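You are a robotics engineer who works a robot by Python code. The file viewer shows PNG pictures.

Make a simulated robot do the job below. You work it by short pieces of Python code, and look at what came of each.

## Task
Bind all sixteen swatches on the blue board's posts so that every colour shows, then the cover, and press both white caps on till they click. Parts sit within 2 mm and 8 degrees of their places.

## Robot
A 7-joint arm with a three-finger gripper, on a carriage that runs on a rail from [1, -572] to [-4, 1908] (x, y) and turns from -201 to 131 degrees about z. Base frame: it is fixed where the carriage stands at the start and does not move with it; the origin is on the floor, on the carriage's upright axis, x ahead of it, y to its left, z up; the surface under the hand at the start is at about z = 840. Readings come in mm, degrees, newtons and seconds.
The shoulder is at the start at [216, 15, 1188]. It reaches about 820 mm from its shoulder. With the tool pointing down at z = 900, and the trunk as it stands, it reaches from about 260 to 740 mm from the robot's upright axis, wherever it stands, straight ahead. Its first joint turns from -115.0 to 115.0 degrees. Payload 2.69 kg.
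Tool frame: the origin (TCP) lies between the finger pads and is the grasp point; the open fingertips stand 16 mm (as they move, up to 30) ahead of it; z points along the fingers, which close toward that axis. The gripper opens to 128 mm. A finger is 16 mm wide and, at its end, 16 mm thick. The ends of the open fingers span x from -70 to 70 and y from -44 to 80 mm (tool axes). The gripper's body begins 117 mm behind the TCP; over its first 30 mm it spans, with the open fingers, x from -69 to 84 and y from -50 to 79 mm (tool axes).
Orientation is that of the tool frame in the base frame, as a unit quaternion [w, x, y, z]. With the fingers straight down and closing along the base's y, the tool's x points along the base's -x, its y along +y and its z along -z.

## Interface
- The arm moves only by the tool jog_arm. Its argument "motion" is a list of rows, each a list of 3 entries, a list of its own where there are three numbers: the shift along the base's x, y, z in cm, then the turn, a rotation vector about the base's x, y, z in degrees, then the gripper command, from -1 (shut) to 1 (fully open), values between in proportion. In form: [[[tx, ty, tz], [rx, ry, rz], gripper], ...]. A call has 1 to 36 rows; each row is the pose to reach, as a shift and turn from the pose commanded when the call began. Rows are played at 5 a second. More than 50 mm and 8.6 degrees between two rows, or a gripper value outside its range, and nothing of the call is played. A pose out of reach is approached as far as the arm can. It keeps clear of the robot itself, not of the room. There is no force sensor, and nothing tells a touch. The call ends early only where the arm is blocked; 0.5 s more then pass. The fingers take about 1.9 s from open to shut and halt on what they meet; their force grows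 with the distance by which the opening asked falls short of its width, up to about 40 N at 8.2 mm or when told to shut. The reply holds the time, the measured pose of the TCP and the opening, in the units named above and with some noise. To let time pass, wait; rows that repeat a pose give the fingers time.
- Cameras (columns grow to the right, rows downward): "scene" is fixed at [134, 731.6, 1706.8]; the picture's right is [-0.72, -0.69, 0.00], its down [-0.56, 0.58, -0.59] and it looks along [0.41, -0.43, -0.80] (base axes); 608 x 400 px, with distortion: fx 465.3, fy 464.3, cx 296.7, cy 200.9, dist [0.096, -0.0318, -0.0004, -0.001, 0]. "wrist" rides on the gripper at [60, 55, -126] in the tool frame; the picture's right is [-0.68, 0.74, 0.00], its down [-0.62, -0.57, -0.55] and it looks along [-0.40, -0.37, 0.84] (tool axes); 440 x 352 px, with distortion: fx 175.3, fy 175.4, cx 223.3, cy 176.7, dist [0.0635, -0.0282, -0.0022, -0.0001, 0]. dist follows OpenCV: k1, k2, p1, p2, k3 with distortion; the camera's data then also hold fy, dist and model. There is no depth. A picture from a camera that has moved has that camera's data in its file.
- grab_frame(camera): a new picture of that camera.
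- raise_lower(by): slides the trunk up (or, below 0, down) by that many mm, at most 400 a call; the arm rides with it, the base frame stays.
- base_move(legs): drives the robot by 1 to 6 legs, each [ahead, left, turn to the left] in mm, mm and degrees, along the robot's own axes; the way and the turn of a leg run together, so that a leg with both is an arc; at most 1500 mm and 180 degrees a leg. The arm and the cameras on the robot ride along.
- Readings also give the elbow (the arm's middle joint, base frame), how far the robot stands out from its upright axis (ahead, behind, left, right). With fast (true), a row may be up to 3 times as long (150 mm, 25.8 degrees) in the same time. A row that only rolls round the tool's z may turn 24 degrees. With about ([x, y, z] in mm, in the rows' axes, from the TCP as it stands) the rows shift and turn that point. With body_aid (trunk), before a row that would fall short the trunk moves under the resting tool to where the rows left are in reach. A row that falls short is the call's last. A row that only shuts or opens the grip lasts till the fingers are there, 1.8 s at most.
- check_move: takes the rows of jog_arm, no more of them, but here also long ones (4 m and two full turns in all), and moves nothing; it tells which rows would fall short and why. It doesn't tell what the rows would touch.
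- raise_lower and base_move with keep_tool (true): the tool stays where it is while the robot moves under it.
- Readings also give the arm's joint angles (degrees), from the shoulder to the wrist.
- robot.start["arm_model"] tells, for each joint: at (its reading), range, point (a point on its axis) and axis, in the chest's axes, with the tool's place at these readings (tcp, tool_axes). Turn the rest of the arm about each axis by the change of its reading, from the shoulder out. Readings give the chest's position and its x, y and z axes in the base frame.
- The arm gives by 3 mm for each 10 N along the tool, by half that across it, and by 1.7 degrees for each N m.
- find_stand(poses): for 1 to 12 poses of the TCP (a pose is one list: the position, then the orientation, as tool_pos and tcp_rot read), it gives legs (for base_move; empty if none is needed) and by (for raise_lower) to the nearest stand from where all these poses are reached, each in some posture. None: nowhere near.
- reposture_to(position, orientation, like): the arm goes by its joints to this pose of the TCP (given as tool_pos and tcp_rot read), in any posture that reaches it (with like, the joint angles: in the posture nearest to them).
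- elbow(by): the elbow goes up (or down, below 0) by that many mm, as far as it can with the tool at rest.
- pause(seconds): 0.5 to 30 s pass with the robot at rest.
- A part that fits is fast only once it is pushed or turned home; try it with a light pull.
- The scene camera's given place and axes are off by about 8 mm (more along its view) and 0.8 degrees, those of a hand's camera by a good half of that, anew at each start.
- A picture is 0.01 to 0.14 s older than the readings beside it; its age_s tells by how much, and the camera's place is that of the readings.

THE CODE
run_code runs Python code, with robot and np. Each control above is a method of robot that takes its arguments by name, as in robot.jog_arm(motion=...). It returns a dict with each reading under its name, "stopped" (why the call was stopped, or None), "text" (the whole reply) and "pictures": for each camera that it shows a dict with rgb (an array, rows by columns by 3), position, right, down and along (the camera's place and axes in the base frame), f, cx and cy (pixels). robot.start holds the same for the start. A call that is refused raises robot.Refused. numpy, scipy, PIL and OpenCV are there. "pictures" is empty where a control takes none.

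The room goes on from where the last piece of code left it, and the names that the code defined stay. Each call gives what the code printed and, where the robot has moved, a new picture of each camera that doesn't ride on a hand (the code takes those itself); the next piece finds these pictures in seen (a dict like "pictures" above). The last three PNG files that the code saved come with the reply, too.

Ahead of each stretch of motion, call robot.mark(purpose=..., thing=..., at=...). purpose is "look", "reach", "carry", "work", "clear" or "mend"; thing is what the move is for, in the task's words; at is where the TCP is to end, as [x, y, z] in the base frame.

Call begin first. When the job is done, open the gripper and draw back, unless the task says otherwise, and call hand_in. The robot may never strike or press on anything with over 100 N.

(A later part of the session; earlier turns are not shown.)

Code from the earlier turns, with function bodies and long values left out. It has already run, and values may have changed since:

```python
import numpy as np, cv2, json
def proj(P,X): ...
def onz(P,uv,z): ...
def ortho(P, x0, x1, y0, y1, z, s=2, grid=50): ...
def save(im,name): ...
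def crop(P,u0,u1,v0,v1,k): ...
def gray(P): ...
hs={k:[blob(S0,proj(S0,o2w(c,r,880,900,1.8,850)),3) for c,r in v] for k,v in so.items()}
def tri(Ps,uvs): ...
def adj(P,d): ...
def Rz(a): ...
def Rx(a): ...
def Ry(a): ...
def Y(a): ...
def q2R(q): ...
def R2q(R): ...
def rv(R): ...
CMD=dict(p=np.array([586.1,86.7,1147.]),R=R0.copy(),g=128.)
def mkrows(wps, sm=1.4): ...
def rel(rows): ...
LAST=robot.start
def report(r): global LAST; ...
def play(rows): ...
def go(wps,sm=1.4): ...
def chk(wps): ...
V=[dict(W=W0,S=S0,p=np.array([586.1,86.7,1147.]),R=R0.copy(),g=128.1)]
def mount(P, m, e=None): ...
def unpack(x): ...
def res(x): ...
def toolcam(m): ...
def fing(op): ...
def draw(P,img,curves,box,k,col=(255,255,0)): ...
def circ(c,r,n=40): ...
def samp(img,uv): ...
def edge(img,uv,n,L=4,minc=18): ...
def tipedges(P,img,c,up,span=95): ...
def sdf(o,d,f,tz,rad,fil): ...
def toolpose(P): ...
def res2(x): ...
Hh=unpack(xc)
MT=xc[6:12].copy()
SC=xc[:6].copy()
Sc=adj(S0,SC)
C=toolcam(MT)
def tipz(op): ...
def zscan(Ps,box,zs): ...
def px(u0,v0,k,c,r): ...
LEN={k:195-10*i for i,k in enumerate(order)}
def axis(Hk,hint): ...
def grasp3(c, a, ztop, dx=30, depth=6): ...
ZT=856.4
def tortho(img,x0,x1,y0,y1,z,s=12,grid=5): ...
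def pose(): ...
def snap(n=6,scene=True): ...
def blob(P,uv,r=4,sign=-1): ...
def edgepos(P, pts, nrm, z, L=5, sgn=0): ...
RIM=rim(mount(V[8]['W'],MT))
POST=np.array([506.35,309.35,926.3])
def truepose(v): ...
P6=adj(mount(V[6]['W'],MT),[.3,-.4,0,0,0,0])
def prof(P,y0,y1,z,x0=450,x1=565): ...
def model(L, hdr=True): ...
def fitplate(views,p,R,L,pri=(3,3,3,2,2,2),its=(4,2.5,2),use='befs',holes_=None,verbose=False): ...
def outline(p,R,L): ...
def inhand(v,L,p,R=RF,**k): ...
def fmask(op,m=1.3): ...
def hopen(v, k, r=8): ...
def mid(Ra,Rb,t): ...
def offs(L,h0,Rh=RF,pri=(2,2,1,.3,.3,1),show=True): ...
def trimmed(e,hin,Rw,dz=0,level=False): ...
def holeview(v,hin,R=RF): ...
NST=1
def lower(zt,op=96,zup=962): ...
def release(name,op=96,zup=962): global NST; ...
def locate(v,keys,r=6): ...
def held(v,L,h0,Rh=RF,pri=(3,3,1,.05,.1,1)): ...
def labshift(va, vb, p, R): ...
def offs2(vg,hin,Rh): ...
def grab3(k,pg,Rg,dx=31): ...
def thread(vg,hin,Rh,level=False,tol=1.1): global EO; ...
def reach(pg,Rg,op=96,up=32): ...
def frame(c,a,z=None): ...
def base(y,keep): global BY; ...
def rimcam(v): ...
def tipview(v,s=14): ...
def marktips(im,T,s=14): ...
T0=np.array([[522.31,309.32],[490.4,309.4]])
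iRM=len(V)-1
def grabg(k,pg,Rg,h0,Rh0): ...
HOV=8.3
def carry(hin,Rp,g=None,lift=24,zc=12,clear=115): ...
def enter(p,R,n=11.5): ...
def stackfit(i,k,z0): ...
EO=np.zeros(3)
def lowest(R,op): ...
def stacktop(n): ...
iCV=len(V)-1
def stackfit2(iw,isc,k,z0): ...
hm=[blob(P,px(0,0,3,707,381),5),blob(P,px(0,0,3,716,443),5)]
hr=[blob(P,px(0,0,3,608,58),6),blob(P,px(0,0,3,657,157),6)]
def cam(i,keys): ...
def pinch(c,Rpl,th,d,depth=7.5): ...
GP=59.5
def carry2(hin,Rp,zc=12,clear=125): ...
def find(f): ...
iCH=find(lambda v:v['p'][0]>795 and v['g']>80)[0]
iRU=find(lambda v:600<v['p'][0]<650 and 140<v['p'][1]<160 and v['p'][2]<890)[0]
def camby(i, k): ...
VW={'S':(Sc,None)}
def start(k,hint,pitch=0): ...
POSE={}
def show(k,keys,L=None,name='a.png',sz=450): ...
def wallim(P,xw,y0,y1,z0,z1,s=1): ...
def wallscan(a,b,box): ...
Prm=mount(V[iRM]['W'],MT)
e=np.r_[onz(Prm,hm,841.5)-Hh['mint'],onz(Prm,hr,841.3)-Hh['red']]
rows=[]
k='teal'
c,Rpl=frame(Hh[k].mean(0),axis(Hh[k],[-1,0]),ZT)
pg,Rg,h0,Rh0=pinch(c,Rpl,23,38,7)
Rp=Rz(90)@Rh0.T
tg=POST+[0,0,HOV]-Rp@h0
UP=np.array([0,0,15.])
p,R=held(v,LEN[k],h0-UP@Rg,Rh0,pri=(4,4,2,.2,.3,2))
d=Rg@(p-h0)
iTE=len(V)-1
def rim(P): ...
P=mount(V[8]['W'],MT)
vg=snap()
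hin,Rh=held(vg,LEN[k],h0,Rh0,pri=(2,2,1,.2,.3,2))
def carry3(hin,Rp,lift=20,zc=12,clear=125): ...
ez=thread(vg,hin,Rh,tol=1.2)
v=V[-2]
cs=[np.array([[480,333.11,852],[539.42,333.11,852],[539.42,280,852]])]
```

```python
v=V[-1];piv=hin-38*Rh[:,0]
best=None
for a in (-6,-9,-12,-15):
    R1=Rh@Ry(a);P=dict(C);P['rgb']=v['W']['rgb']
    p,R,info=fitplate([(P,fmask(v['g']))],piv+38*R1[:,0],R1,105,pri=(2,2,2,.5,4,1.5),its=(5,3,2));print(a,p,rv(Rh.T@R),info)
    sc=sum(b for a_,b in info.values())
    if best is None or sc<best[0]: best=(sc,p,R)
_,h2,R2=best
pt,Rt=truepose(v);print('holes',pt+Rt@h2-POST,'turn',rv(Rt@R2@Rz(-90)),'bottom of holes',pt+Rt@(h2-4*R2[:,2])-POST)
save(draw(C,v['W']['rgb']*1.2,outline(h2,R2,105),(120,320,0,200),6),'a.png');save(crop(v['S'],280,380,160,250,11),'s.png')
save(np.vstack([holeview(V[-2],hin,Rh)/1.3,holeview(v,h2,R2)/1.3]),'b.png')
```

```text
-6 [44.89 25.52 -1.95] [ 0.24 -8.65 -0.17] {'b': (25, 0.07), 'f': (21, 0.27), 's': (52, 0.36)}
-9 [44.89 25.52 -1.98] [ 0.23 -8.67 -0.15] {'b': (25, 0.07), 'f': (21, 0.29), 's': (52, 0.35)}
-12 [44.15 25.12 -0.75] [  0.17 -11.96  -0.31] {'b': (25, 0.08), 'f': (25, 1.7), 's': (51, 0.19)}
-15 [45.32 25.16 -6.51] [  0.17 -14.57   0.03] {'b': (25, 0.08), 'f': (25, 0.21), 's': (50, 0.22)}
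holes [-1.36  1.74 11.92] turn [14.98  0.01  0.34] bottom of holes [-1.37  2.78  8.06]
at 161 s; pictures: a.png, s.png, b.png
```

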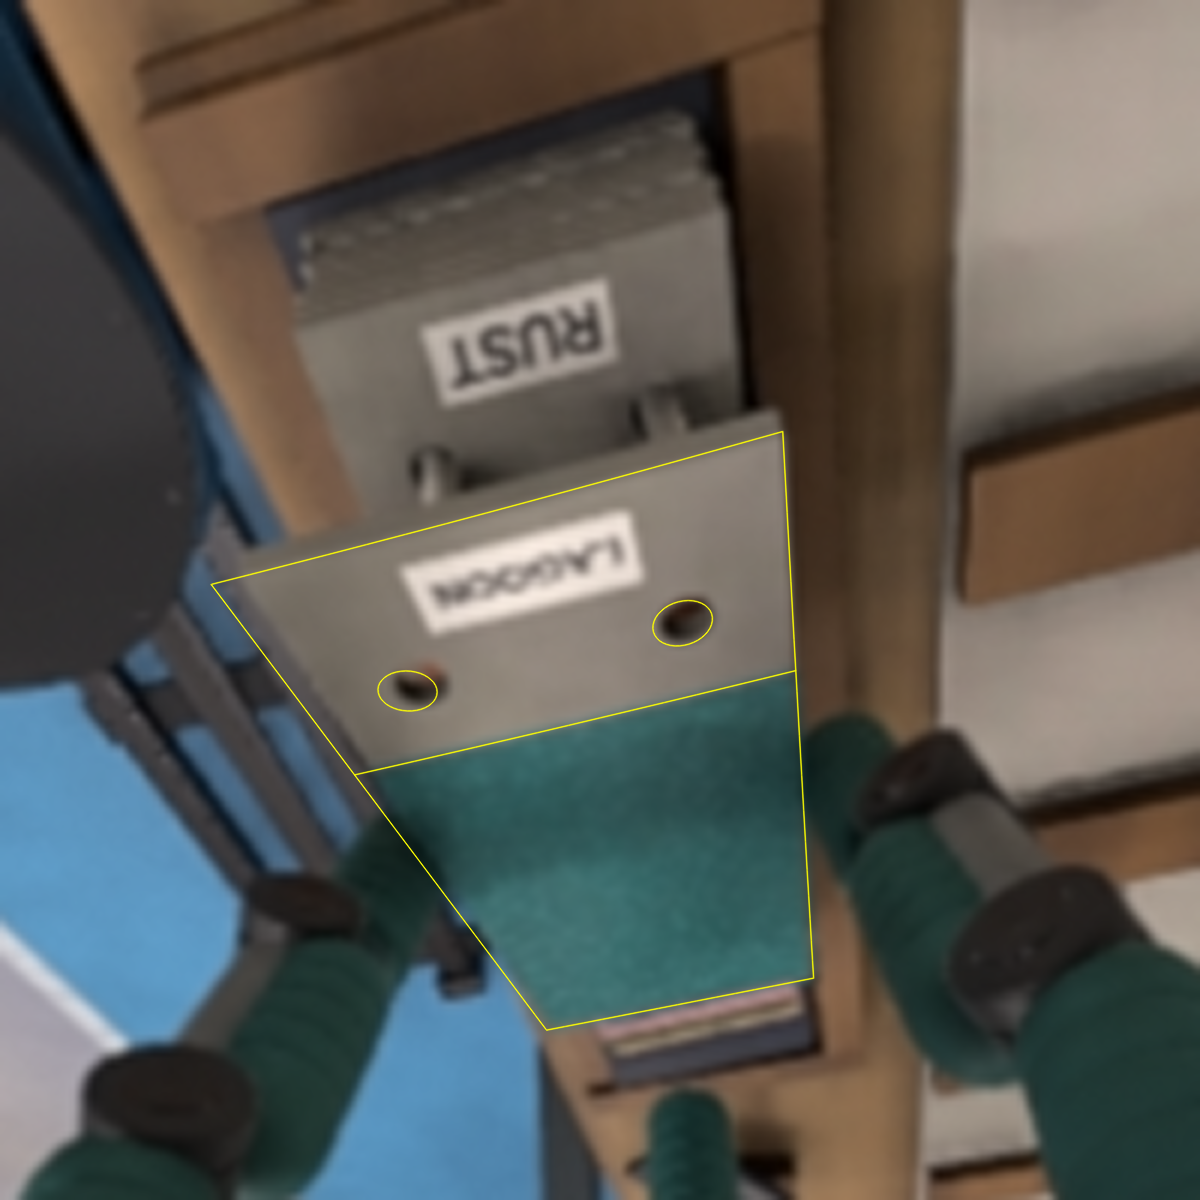

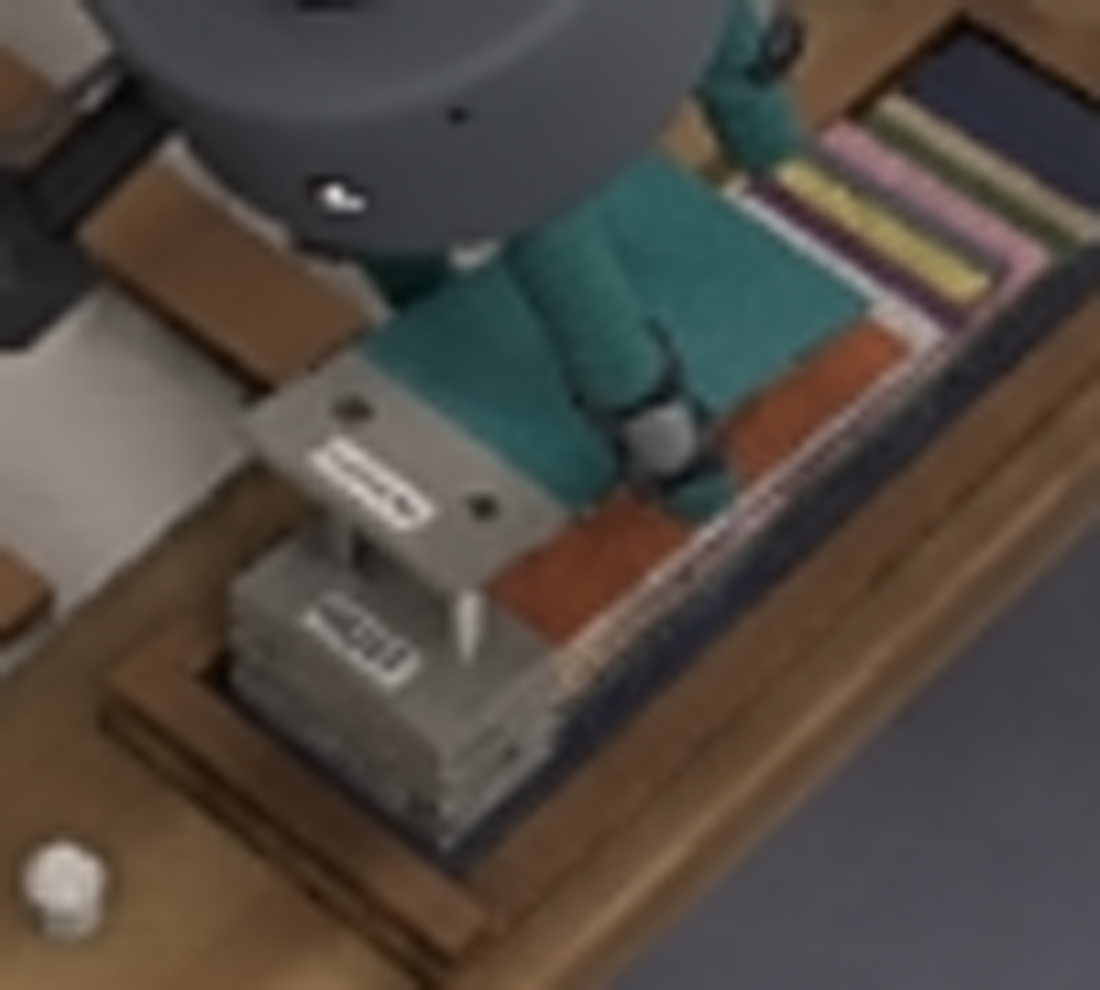

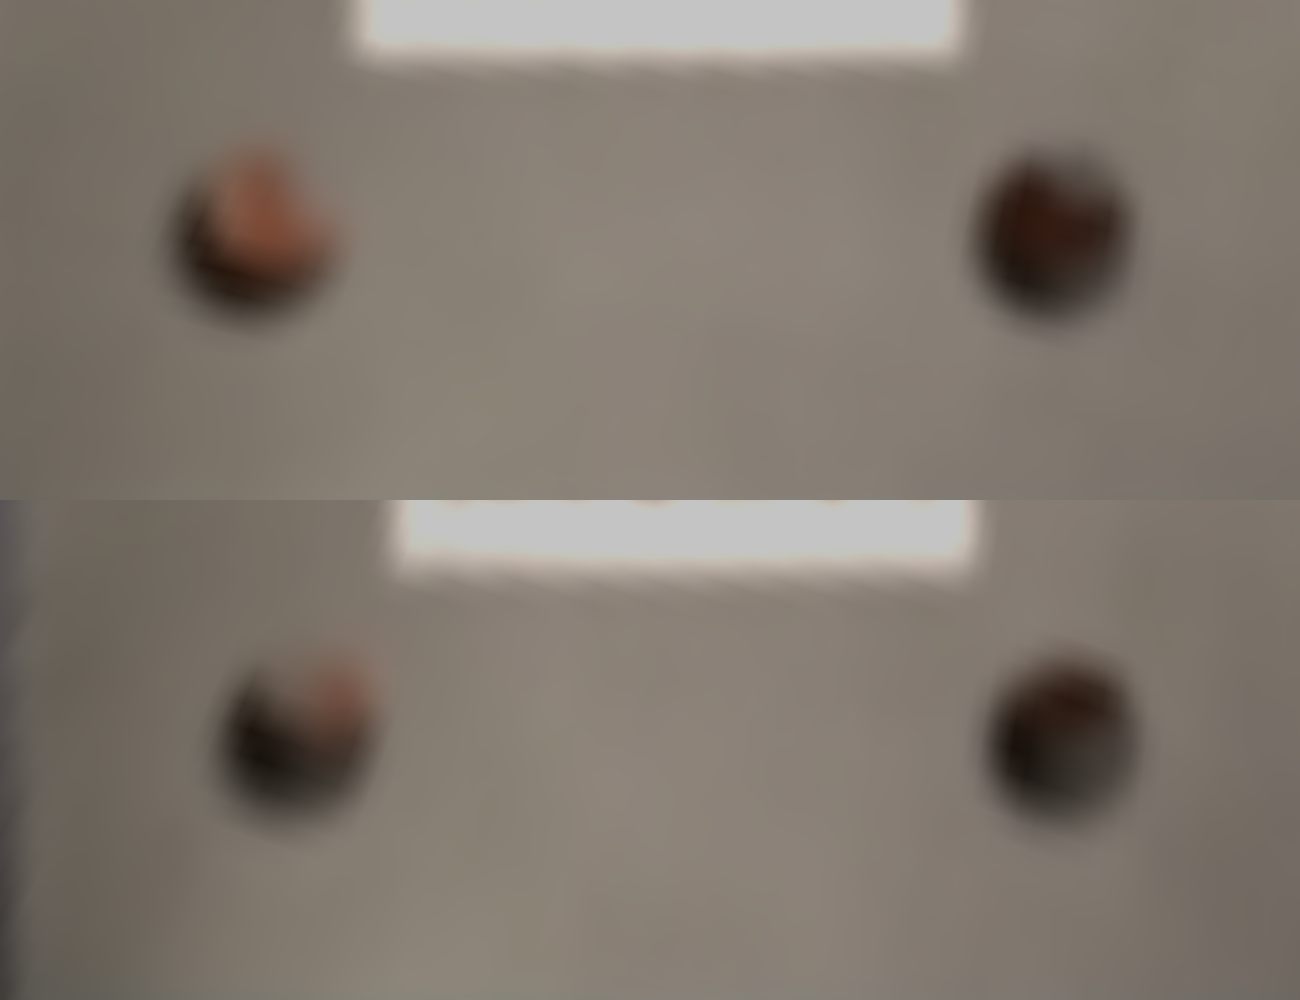

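```python
P=dict(C);P['rgb']=v['W']['rgb'];R1=Rh@Ry(-8.7)
h2,R2,info=fitplate([(P,fmask(v['g']))],[44.89,25.52,-1.97],R1,105,pri=(2,2,2,.5,4,1.5),its=(2,2));print(h2,rv(Rh.T@R2),info)
print('holes',pt+Rt@h2-POST,'turn',rv(Rt@R2@Rz(-90)),'bottom of holes',pt+Rt@(h2-4*R2[:,2])-POST)
print('pivot check',(h2-38*R2[:,0]-2*R2[:,2]),(hin-38*Rh[:,0]-2*Rh[:,2]))
Pc=rimcam(v)
def postlines(z0=884): return [np.array([[POST[0]+16*s+t,POST[1],z0],[POST[0]+16*s+t,POST[1],924]]) for s in (1,-1) for t in (-2.3,2.3)]+[circ([POST[0]+16*s,POST[1],z],2.3) for s in (1,-1) for z in (z0,926.3)]
save(np.hstack([draw(Pc,v['W']['rgb']*1.4,postlines()+outline(pt+Rt@h2,Rt@R2,105),(175,255,50,130),11),crop(dict(rgb=v['W']['rgb']*1.4),175,255,50,130,11)]),'a.png')
vr=V[iTE-1];print(vr['p']);stackfit(iTE-1,'rust',884)
for vv in (V[-1],V[-2]):
    print(fitplate([(rimcam(vv),None)],[507,309.3,884],Rz(90),115,pri=(2,2,.1,.05,.05,2),its=(3,2),use='e')[::2])
save(np.hstack([np.clip(ortho(rimcam(x_),474,540,295,336,884,12,5)*1.4,0,255) for x_ in (vr,V[-2],V[-1])]),'b.png')
```

```text
[44.89 25.53 -1.98] [ 0.26 -8.62 -0.13] {'b': (25, 0.07), 'f': (21, 0.26), 's': (52, 0.39)}
holes [-0.84 -0.16  7.81] turn [9.03 0.09 0.17] bottom of holes [-0.85  0.46  3.86]
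pivot check [17.52 10.19 19.55] [18.61 10.64 23.  ]
[494.16 277.12 961.7 ]
top rust [508.05 309.28 888.24] [ 1.91  0.01 -0.63] {'b': (25, 0.15), 'e': (25, 0.26), 'f': (25, 0.06), 's': (62, 0.11)}
(array([507. , 309.3, 884. ]), {})
(array([507. , 309.3, 884. ]), {})
at 161 s; pictures: a.png, b.png
```

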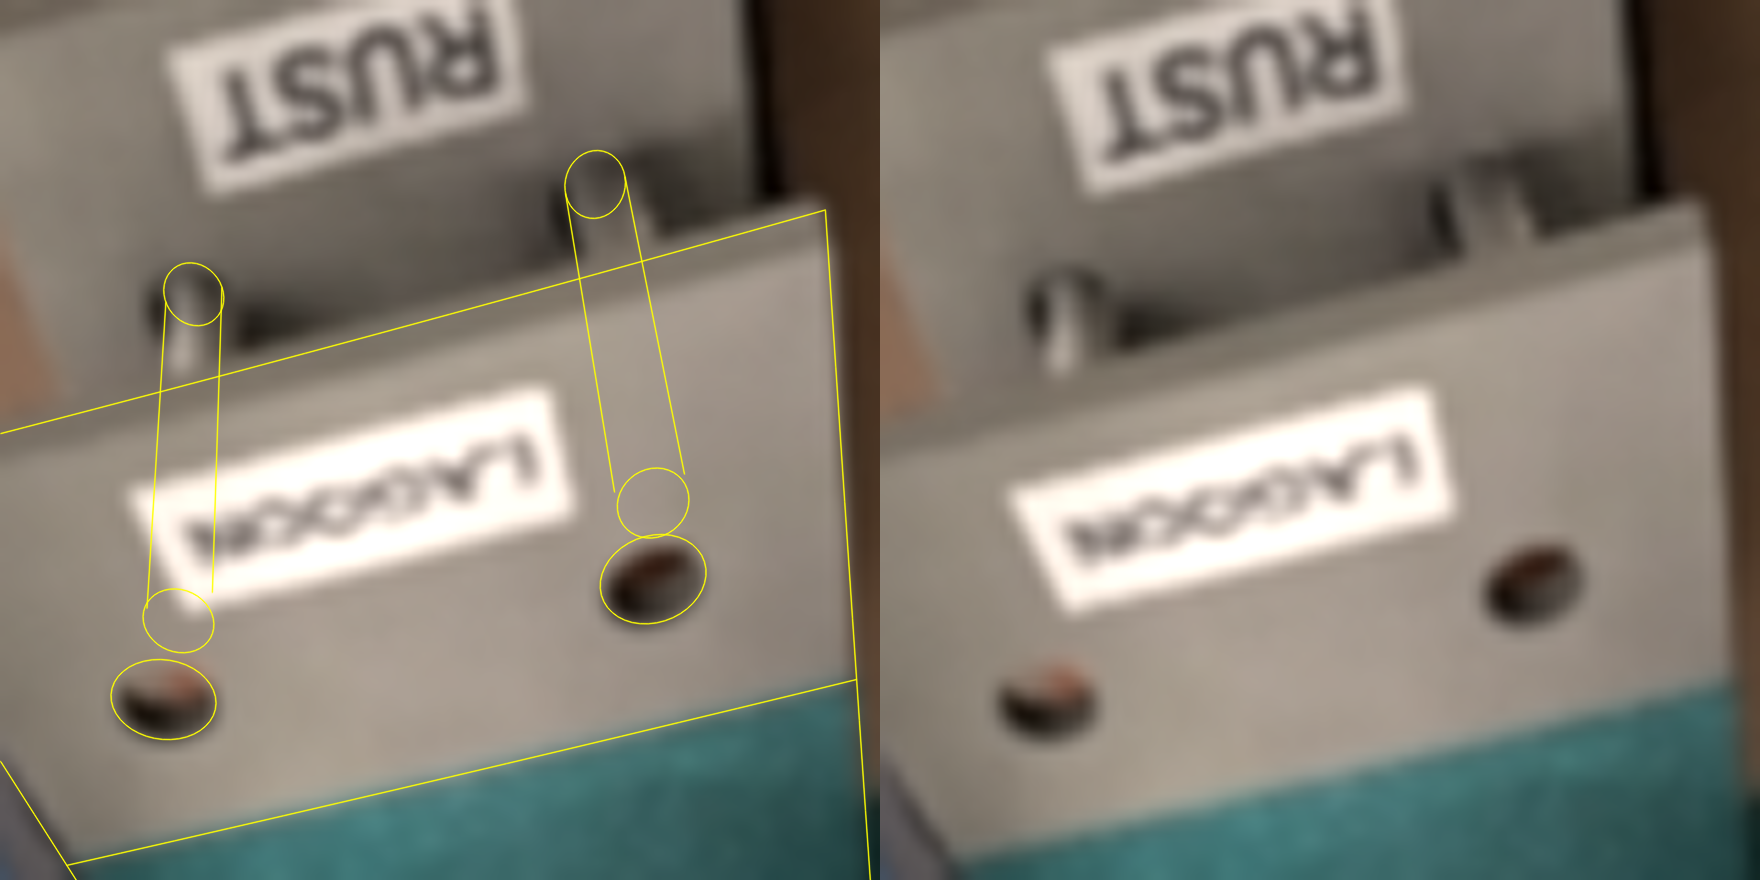

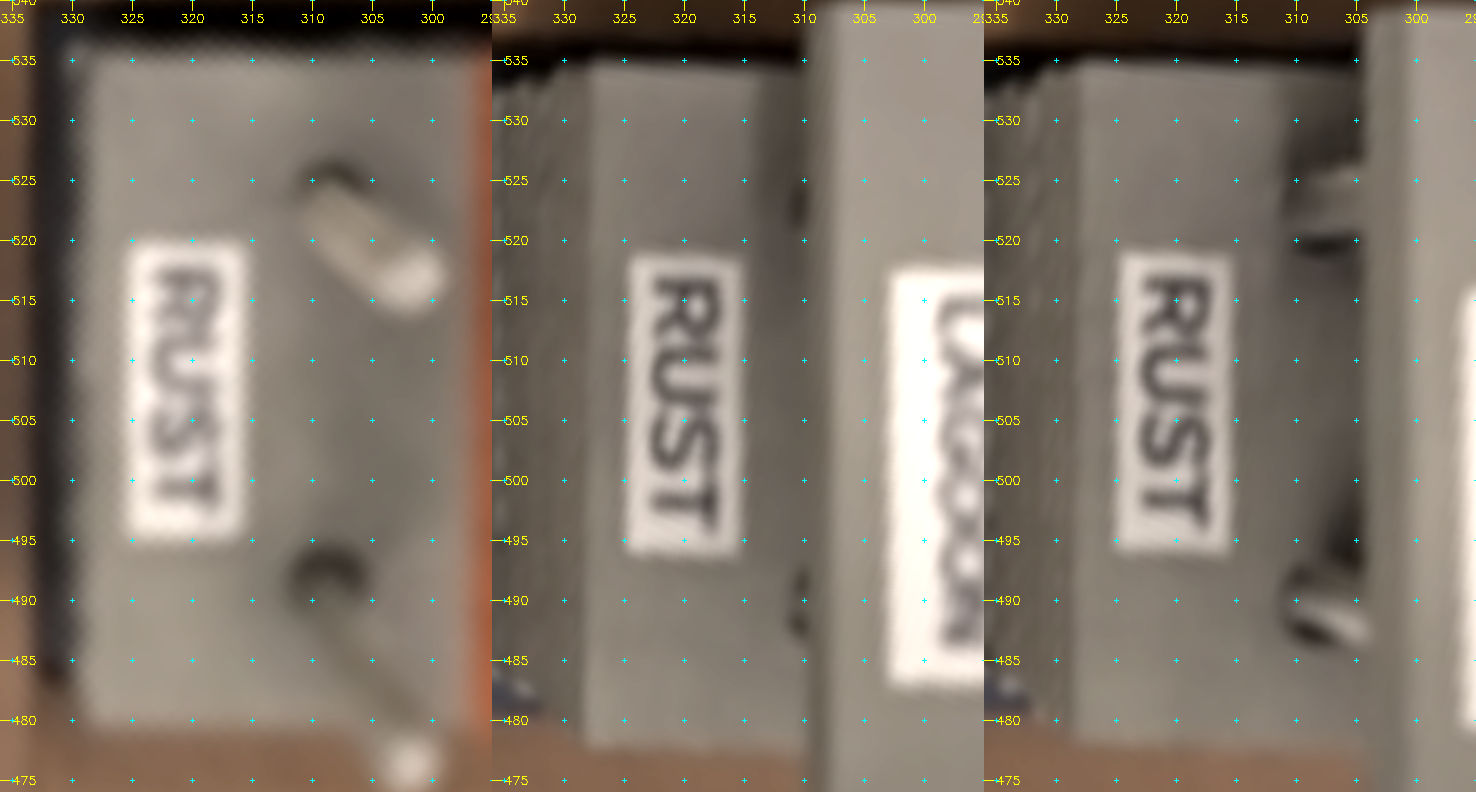

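```python
iCHh=find(lambda v:abs(v['p'][0]-506)<3 and abs(v['p'][1]-252.4)<2 and v['p'][2]>955 and v['g']<70)[0]
def profx(P,y0,y1,z,x0=465,x1=585):
    xs=np.arange(x0,x1,.1);X=np.stack(np.broadcast_arrays(xs[:,None],np.linspace(y0,y1,20)[None,:],z),-1);return samp(P['rgb'],proj(P,X)).mean(1)
rows=[]
for vv in (V[8],vr,V[iCHh],V[-2],V[-1]):
    Pc=rimcam(vv);print(Pc['position'],rim(mount(vv['W'],MT))-RIM)
    a=profx(Pc,316,327,852);b=profx(Pc,250,262,852.4);a[1000:]=b[1000:];rows.append(np.repeat(a[None],60,0))
im=cv2.resize(np.clip(np.vstack(rows)*1.6,0,255).astype(np.uint8),None,fx=1.5,fy=1.5)
for xx in range(465,585,5): cv2.line(im,((xx-465)*15,0),((xx-465)*15,450),(255,255,0),1);cv2.putText(im,str(xx),((xx-465)*15+2,14),0,.4,(255,255,0),1)
save(im,'a.png')
save(np.hstack([np.clip(ortho(rimcam(x_),465,560,310,352,852,9,5)*1.5,0,255) for x_ in (V[8],vr,V[iCHh],V[-2],V[-1])]),'b.png')
```

```text
[ 545.03  298.17 1091.54] [-0.01 -0.  ]
[ 545.73  335.38 1092.64] [-0.01 -0.09]
[ 522.49  361.56 1065.79] [0.56 0.01]
[ 524.31  380.57 1053.22] [-0.45 -1.8 ]
[ 521.69  380.84 1044.1 ] [-0.23 -1.12]
at 161 s; pictures: a.png, b.png
```

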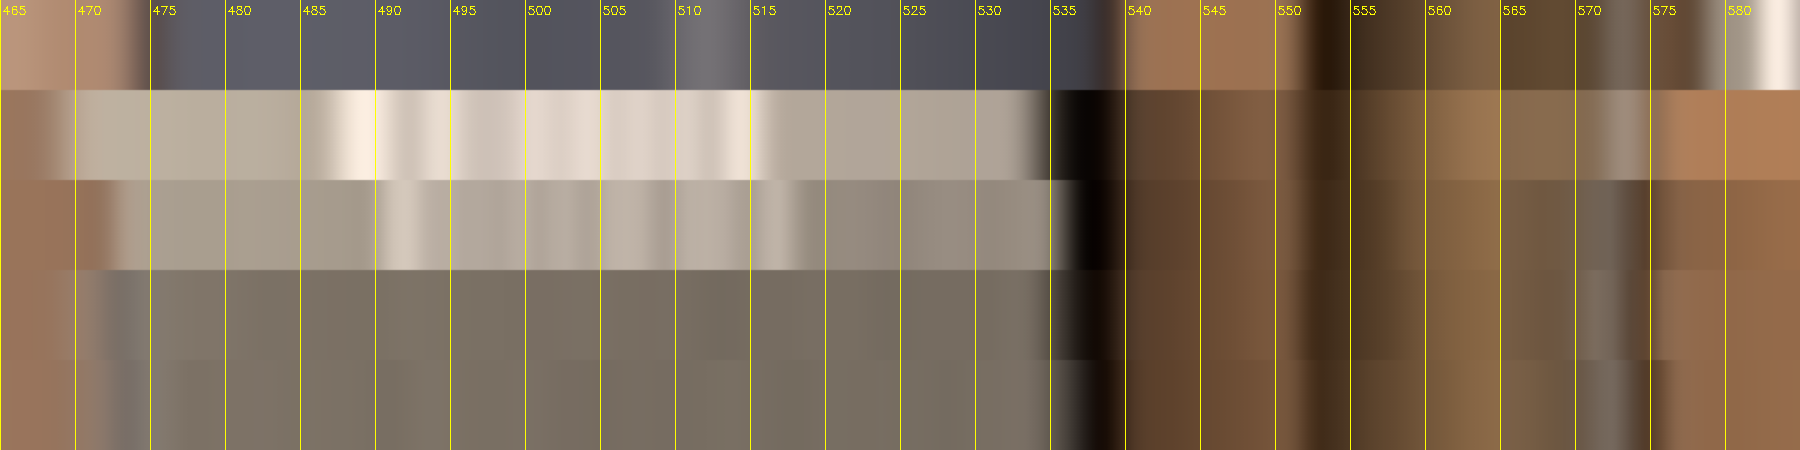

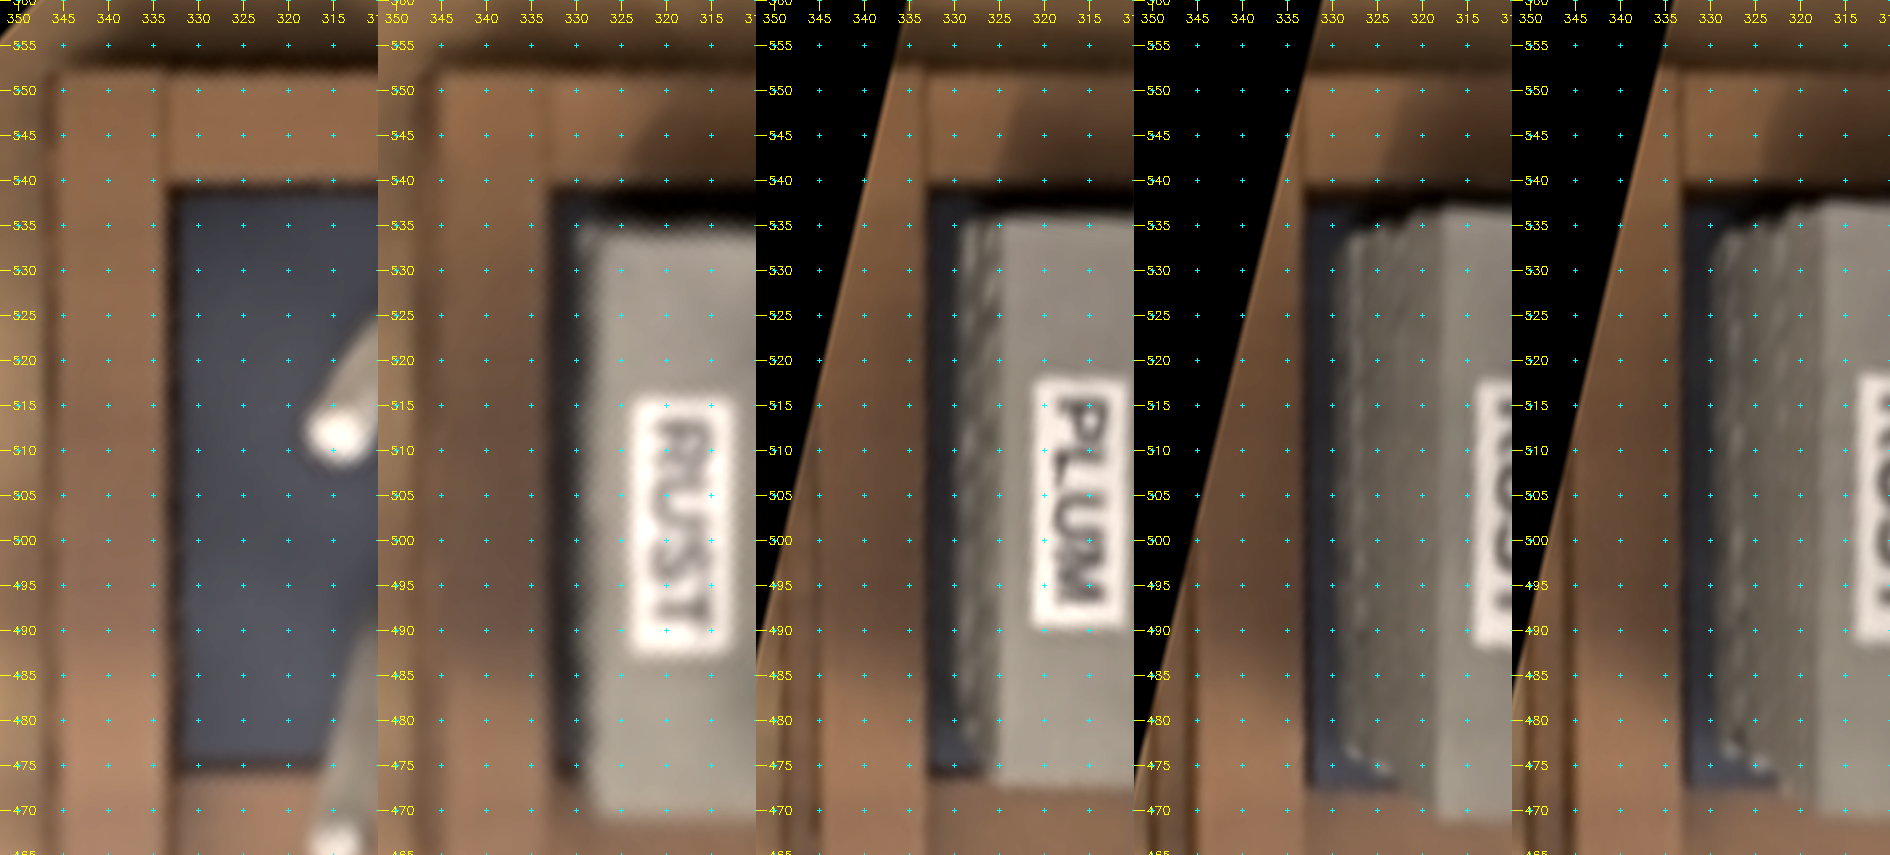

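```python
rel_i=[i for i,v in enumerate(V) if i>9 and v['cmd']['p'][2]>961 and abs(v['p'][1]-270)<25 and v['g']>84 and v['p'][0]<520]
print(rel_i)
save(np.hstack([marktips(tipview(V[i],10),T0,10) for i in rel_i]),'a.png')
ids=[iCV,iCH,rel_i[-2],iRU,rel_i[-1],iTE,len(V)-3,len(V)-2,len(V)-1]
save(np.vstack([np.hstack([crop(dict(rgb=V[i]['S']['rgb']*1.3),298,338,192,246,9) for i in r_]) for r_ in (ids[:5],ids[4:])]),'b.png')
def shift(a,b,box):
    u0,u1,v0,v1=box;A,B=[cv2.resize(gray(x_)[v0:v1,u0:u1],None,fx=4,fy=4,interpolation=cv2.INTER_CUBIC) for x_ in (a,b)]
    cc,Wm=cv2.findTransformECC(A,B,np.eye(2,3,dtype=np.float32),cv2.MOTION_TRANSLATION,(3,80,1e-6),None,5);return Wm[:,2]/4,round(cc,3)
for i in ids[1:]: print(i,'ends',shift(V[iCH]['S'],V[i]['S'],(364,382,172,186)),'cap',shift(V[iCH]['S'],V[i]['S'],(278,293,233,248)))
```

```text
[16, 17, 24, 31, 38, 39, 47, 55, 61, 68, 74]
62 ends (array([0., 0.], dtype=float32), 1.0) cap (array([0., 0.], dtype=float32), 1.0)
68 ends (array([0.03, 0.1 ], dtype=float32), 0.984) cap (array([-0.1 ,  0.08], dtype=float32), 0.981)
69 ends (array([0.02, 0.1 ], dtype=float32), 0.984) cap (array([0.  , 0.01], dtype=float32), 0.998)
74 ends (array([0.56, 0.33], dtype=float32), 0.811) cap (array([-0.01,  0.04], dtype=float32), 0.997)
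75 ends (array([ 0.77, -0.5 ], dtype=float32), 0.96) cap (array([-0.02,  0.08], dtype=float32), 0.99)
76 ends (array([ 0.79, -0.5 ], dtype=float32), 0.959) cap (array([0.  , 0.09], dtype=float32), 0.989)
77 ends (array([ 0.74, -0.51], dtype=float32), 0.956) cap (array([-0.17,  0.13], dtype=float32), 0.991)
78 ends (array([ 0.7, -0.5], dtype=float32), 0.959) cap (array([-0.15,  0.16], dtype=float32), 0.991)
at 161 s; pictures: a.png, b.png
```

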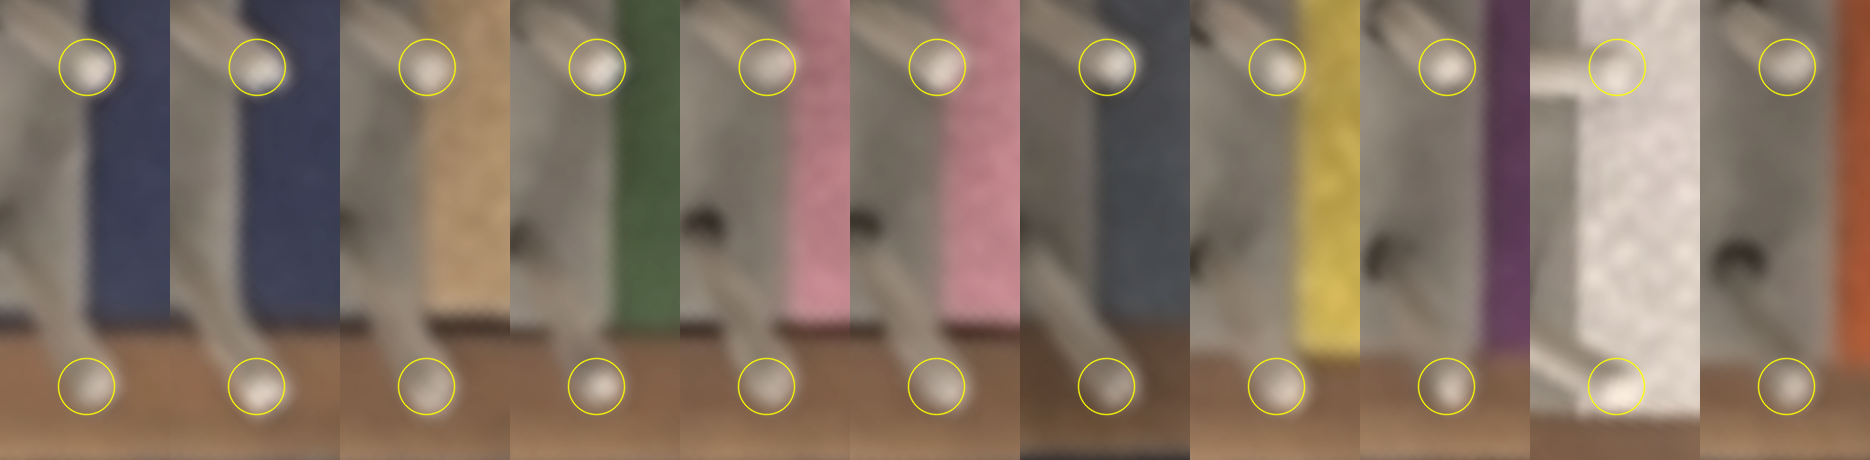

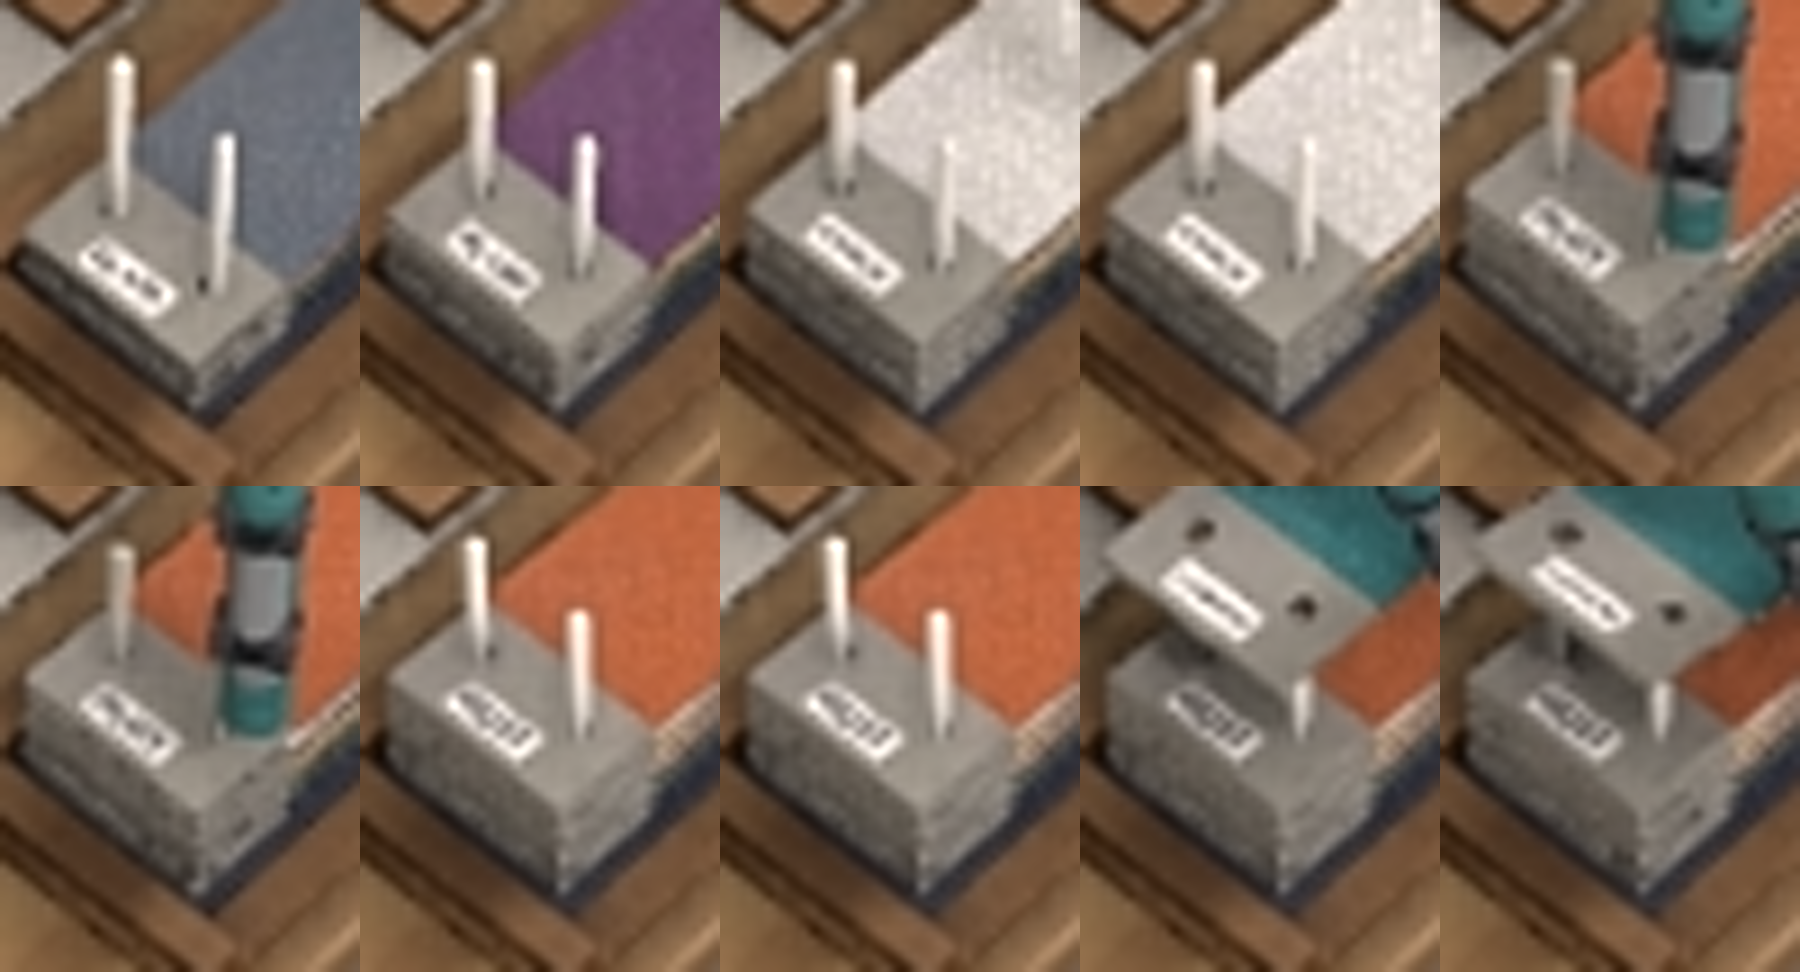

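```python
save(np.hstack([crop(dict(rgb=V[i]['S']['rgb']*1.4),286,400,155,255,8) for i in (69,76)]),'a.png')
for i in (69,76):
    S=adj(V[i]['S'],SC);g=gray(S)
    for s in (1,-1):
        pts=[]
        for z in np.arange(892,925,2.4):
            uv=proj(S,[POST[0]+16*s,POST[1],z]);r=int(round(uv[1]));us=np.arange(int(uv[0])-3,int(uv[0])+5);w=S['rgb'][r,us,2];w=np.clip(w-(w.max()+w.min())/2,0,None);pts.append((z,(w*us).sum()/w.sum()-proj(S,[POST[0]+16*s,POST[1],z])[0]))
        pts=np.array(pts);print(i,s,np.polyfit(pts[:,0]-926,pts[:,1],1).round(3),pts[:,1].round(1))
# the path of the fingertips on that departure
sv=dict(CMD);CMD.update(V[74]['cmd']);pg_,Rg_,_,_=pinch(*frame(Hh['teal'].mean(0),axis(Hh['teal'],[-1,0]),ZT),23,38,7)
p0=CMD['p'];h=pg_+[0,0,37];t=min(.75,115/np.linalg.norm((h-p0)[:2]));m=p0+(h-p0)*t;m[2]=p0[2]-3
for p_,R_,g_ in mkrows([(m,mid(CMD['R'],Rg_,t),76,40),(h,Rg_,76,36)])[:7]: print([(p_+R_@np.r_[f,tipz(g_)]).round(0) for f in fing(g_)],round(p_[2]+lowest(R_,g_),1))
CMD.update(sv)
```

```text
69 1 [-0.04  0.52] [1.4 1.4 1.7 1.8 1.8 1.8 1.7 1.7 1.2 0.6 0.6 0.5 0.7 0.7]
69 -1 [-0.03  0.75] [0.9 1.4 1.3 2.  1.9 1.9 2.  1.2 1.2 0.9 0.6 0.6 1.2 0.6]
76 1 [-0.02 -0.4 ] [ 0.4  0.3  0.2 -0.  -0.  -0.  -0.1 -0.1 -0.1 -0.1 -0.2 -0.3 -0.3 -0.3]
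76 -1 [-0.03 -0.74] [ 0.3  0.2  0.2  0.2  0.1  0.  -0.2 -0.3 -0.4 -0.4 -0.4 -0.5 -0.5 -0.6]
[array([557., 282., 937.]), array([472., 326., 936.]), array([475., 231., 937.])] 935.9
[array([573., 292., 937.]), array([486., 325., 933.]), array([501., 233., 937.])] 933.1
[array([591., 303., 936.]), array([504., 323., 931.]), array([530., 237., 937.])] 930.2
[array([608., 312., 935.]), array([522., 320., 928.]), array([558., 242., 937.])] 927.6
[array([625., 321., 934.]), array([542., 318., 926.]), array([586., 248., 937.])] 925.3
[array([641., 330., 933.]), array([562., 316., 924.]), array([613., 254., 937.])] 923.0
[array([657., 338., 929.]), array([582., 314., 921.]), array([640., 261., 936.])] 919.1
at 161 s; pictures: a.png
```

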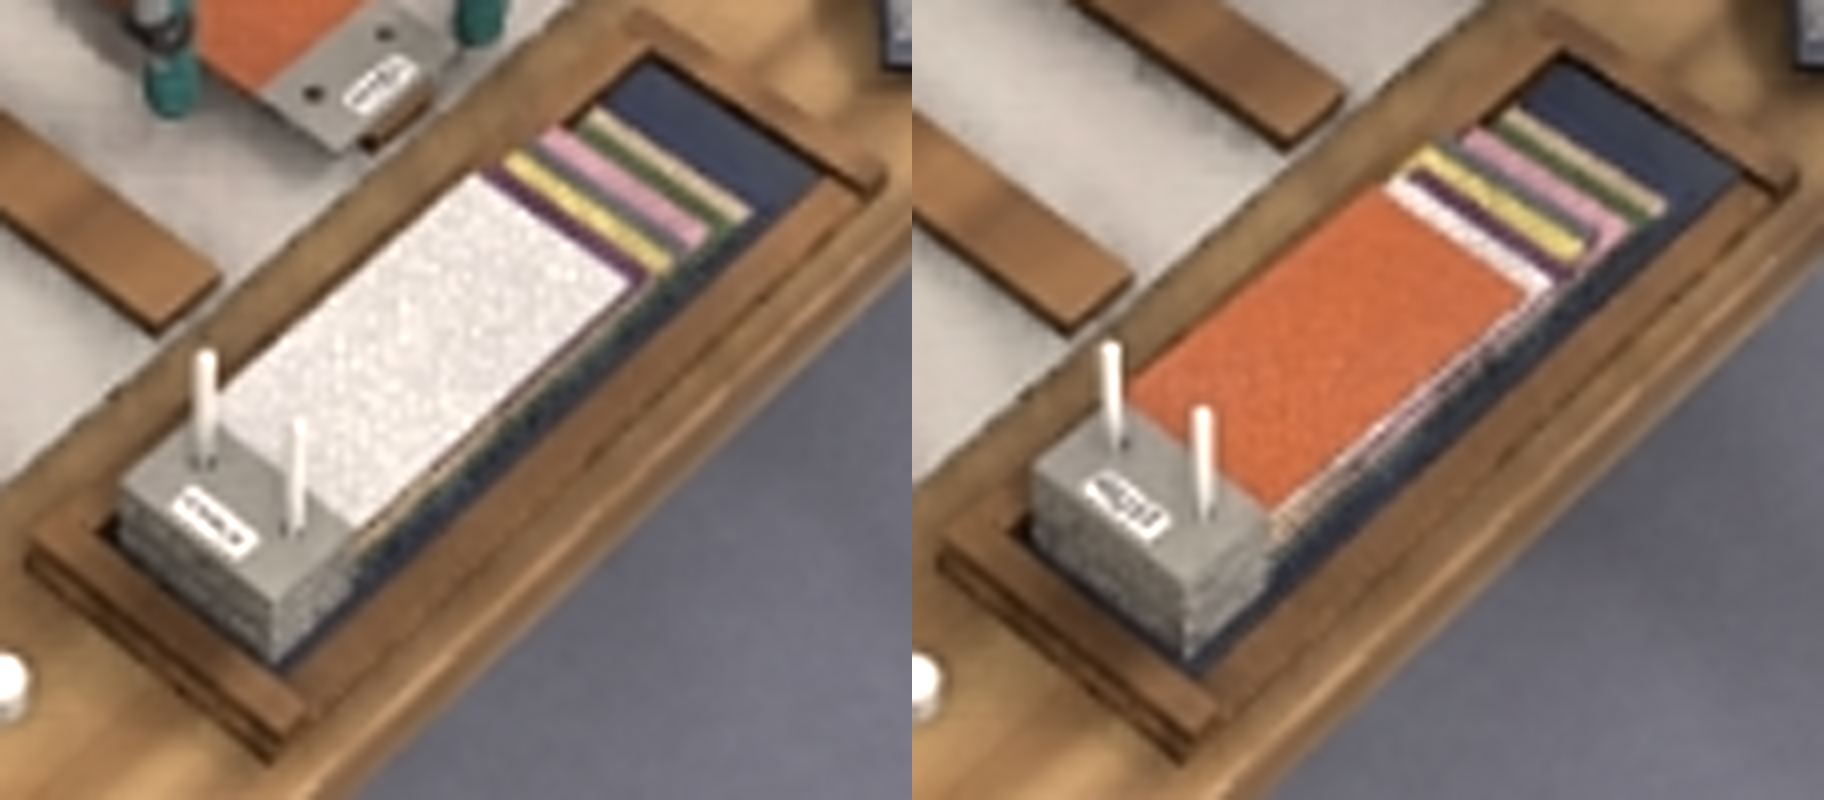

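```python
hin,Rh=h2,R2
Rp=Rz(90)@Rh.T;tg=POST+[2,-29,13]-Rp@hin+EO
chk([(CMD['p']+[0,0,6],CMD['R']),(tg,Rp),(tg+[0,29,-45],Rp)])
robot.mark(purpose='mend',thing='lagoon swatch',at=tg.round().tolist())
go([(CMD['p']+[0,0,9],None,None,6),(tg,Rp,None,10)])
vg=snap(10);hin,Rh=held(vg,105,hin,Rh,pri=(2,2,2,.5,3,1.5))
P=mount(vg['W'],MT)
save(draw(P,vg['W']['rgb']*1.2,postlines()+outline(vg['p']+vg['R']@hin,vg['R']@Rh,105),(130,310,0,190),7),'a.png');save(crop(vg['S'],290,370,160,250,12),'s.png')
```

```text
every row is in reach
t 162.2 pos [506.2 235.5 964.4] err [-0.72  0.19 -0.15] rot err [ 0.2  -0.1  -0.07] grip 66.1 j [-24.6, -3.5, 41.4, 113.2, -52.4, 56.5, 105.3] stopped None
  settled 0 at [505.71 235.48 964.33] err [-1.21  0.17 -0.21] rot [ 0.28 -0.06 -0.14]
held [45.17 24.99 -5.67] [-0.3  -5.72  0.25] {'b': (25, 0.06), 'f': (25, 0.28), 's': (51, 0.28)} holes [ -1.03  15.32  -0.73 -16.6 ]
at 162 s; pictures: scene, a.png, s.png
```

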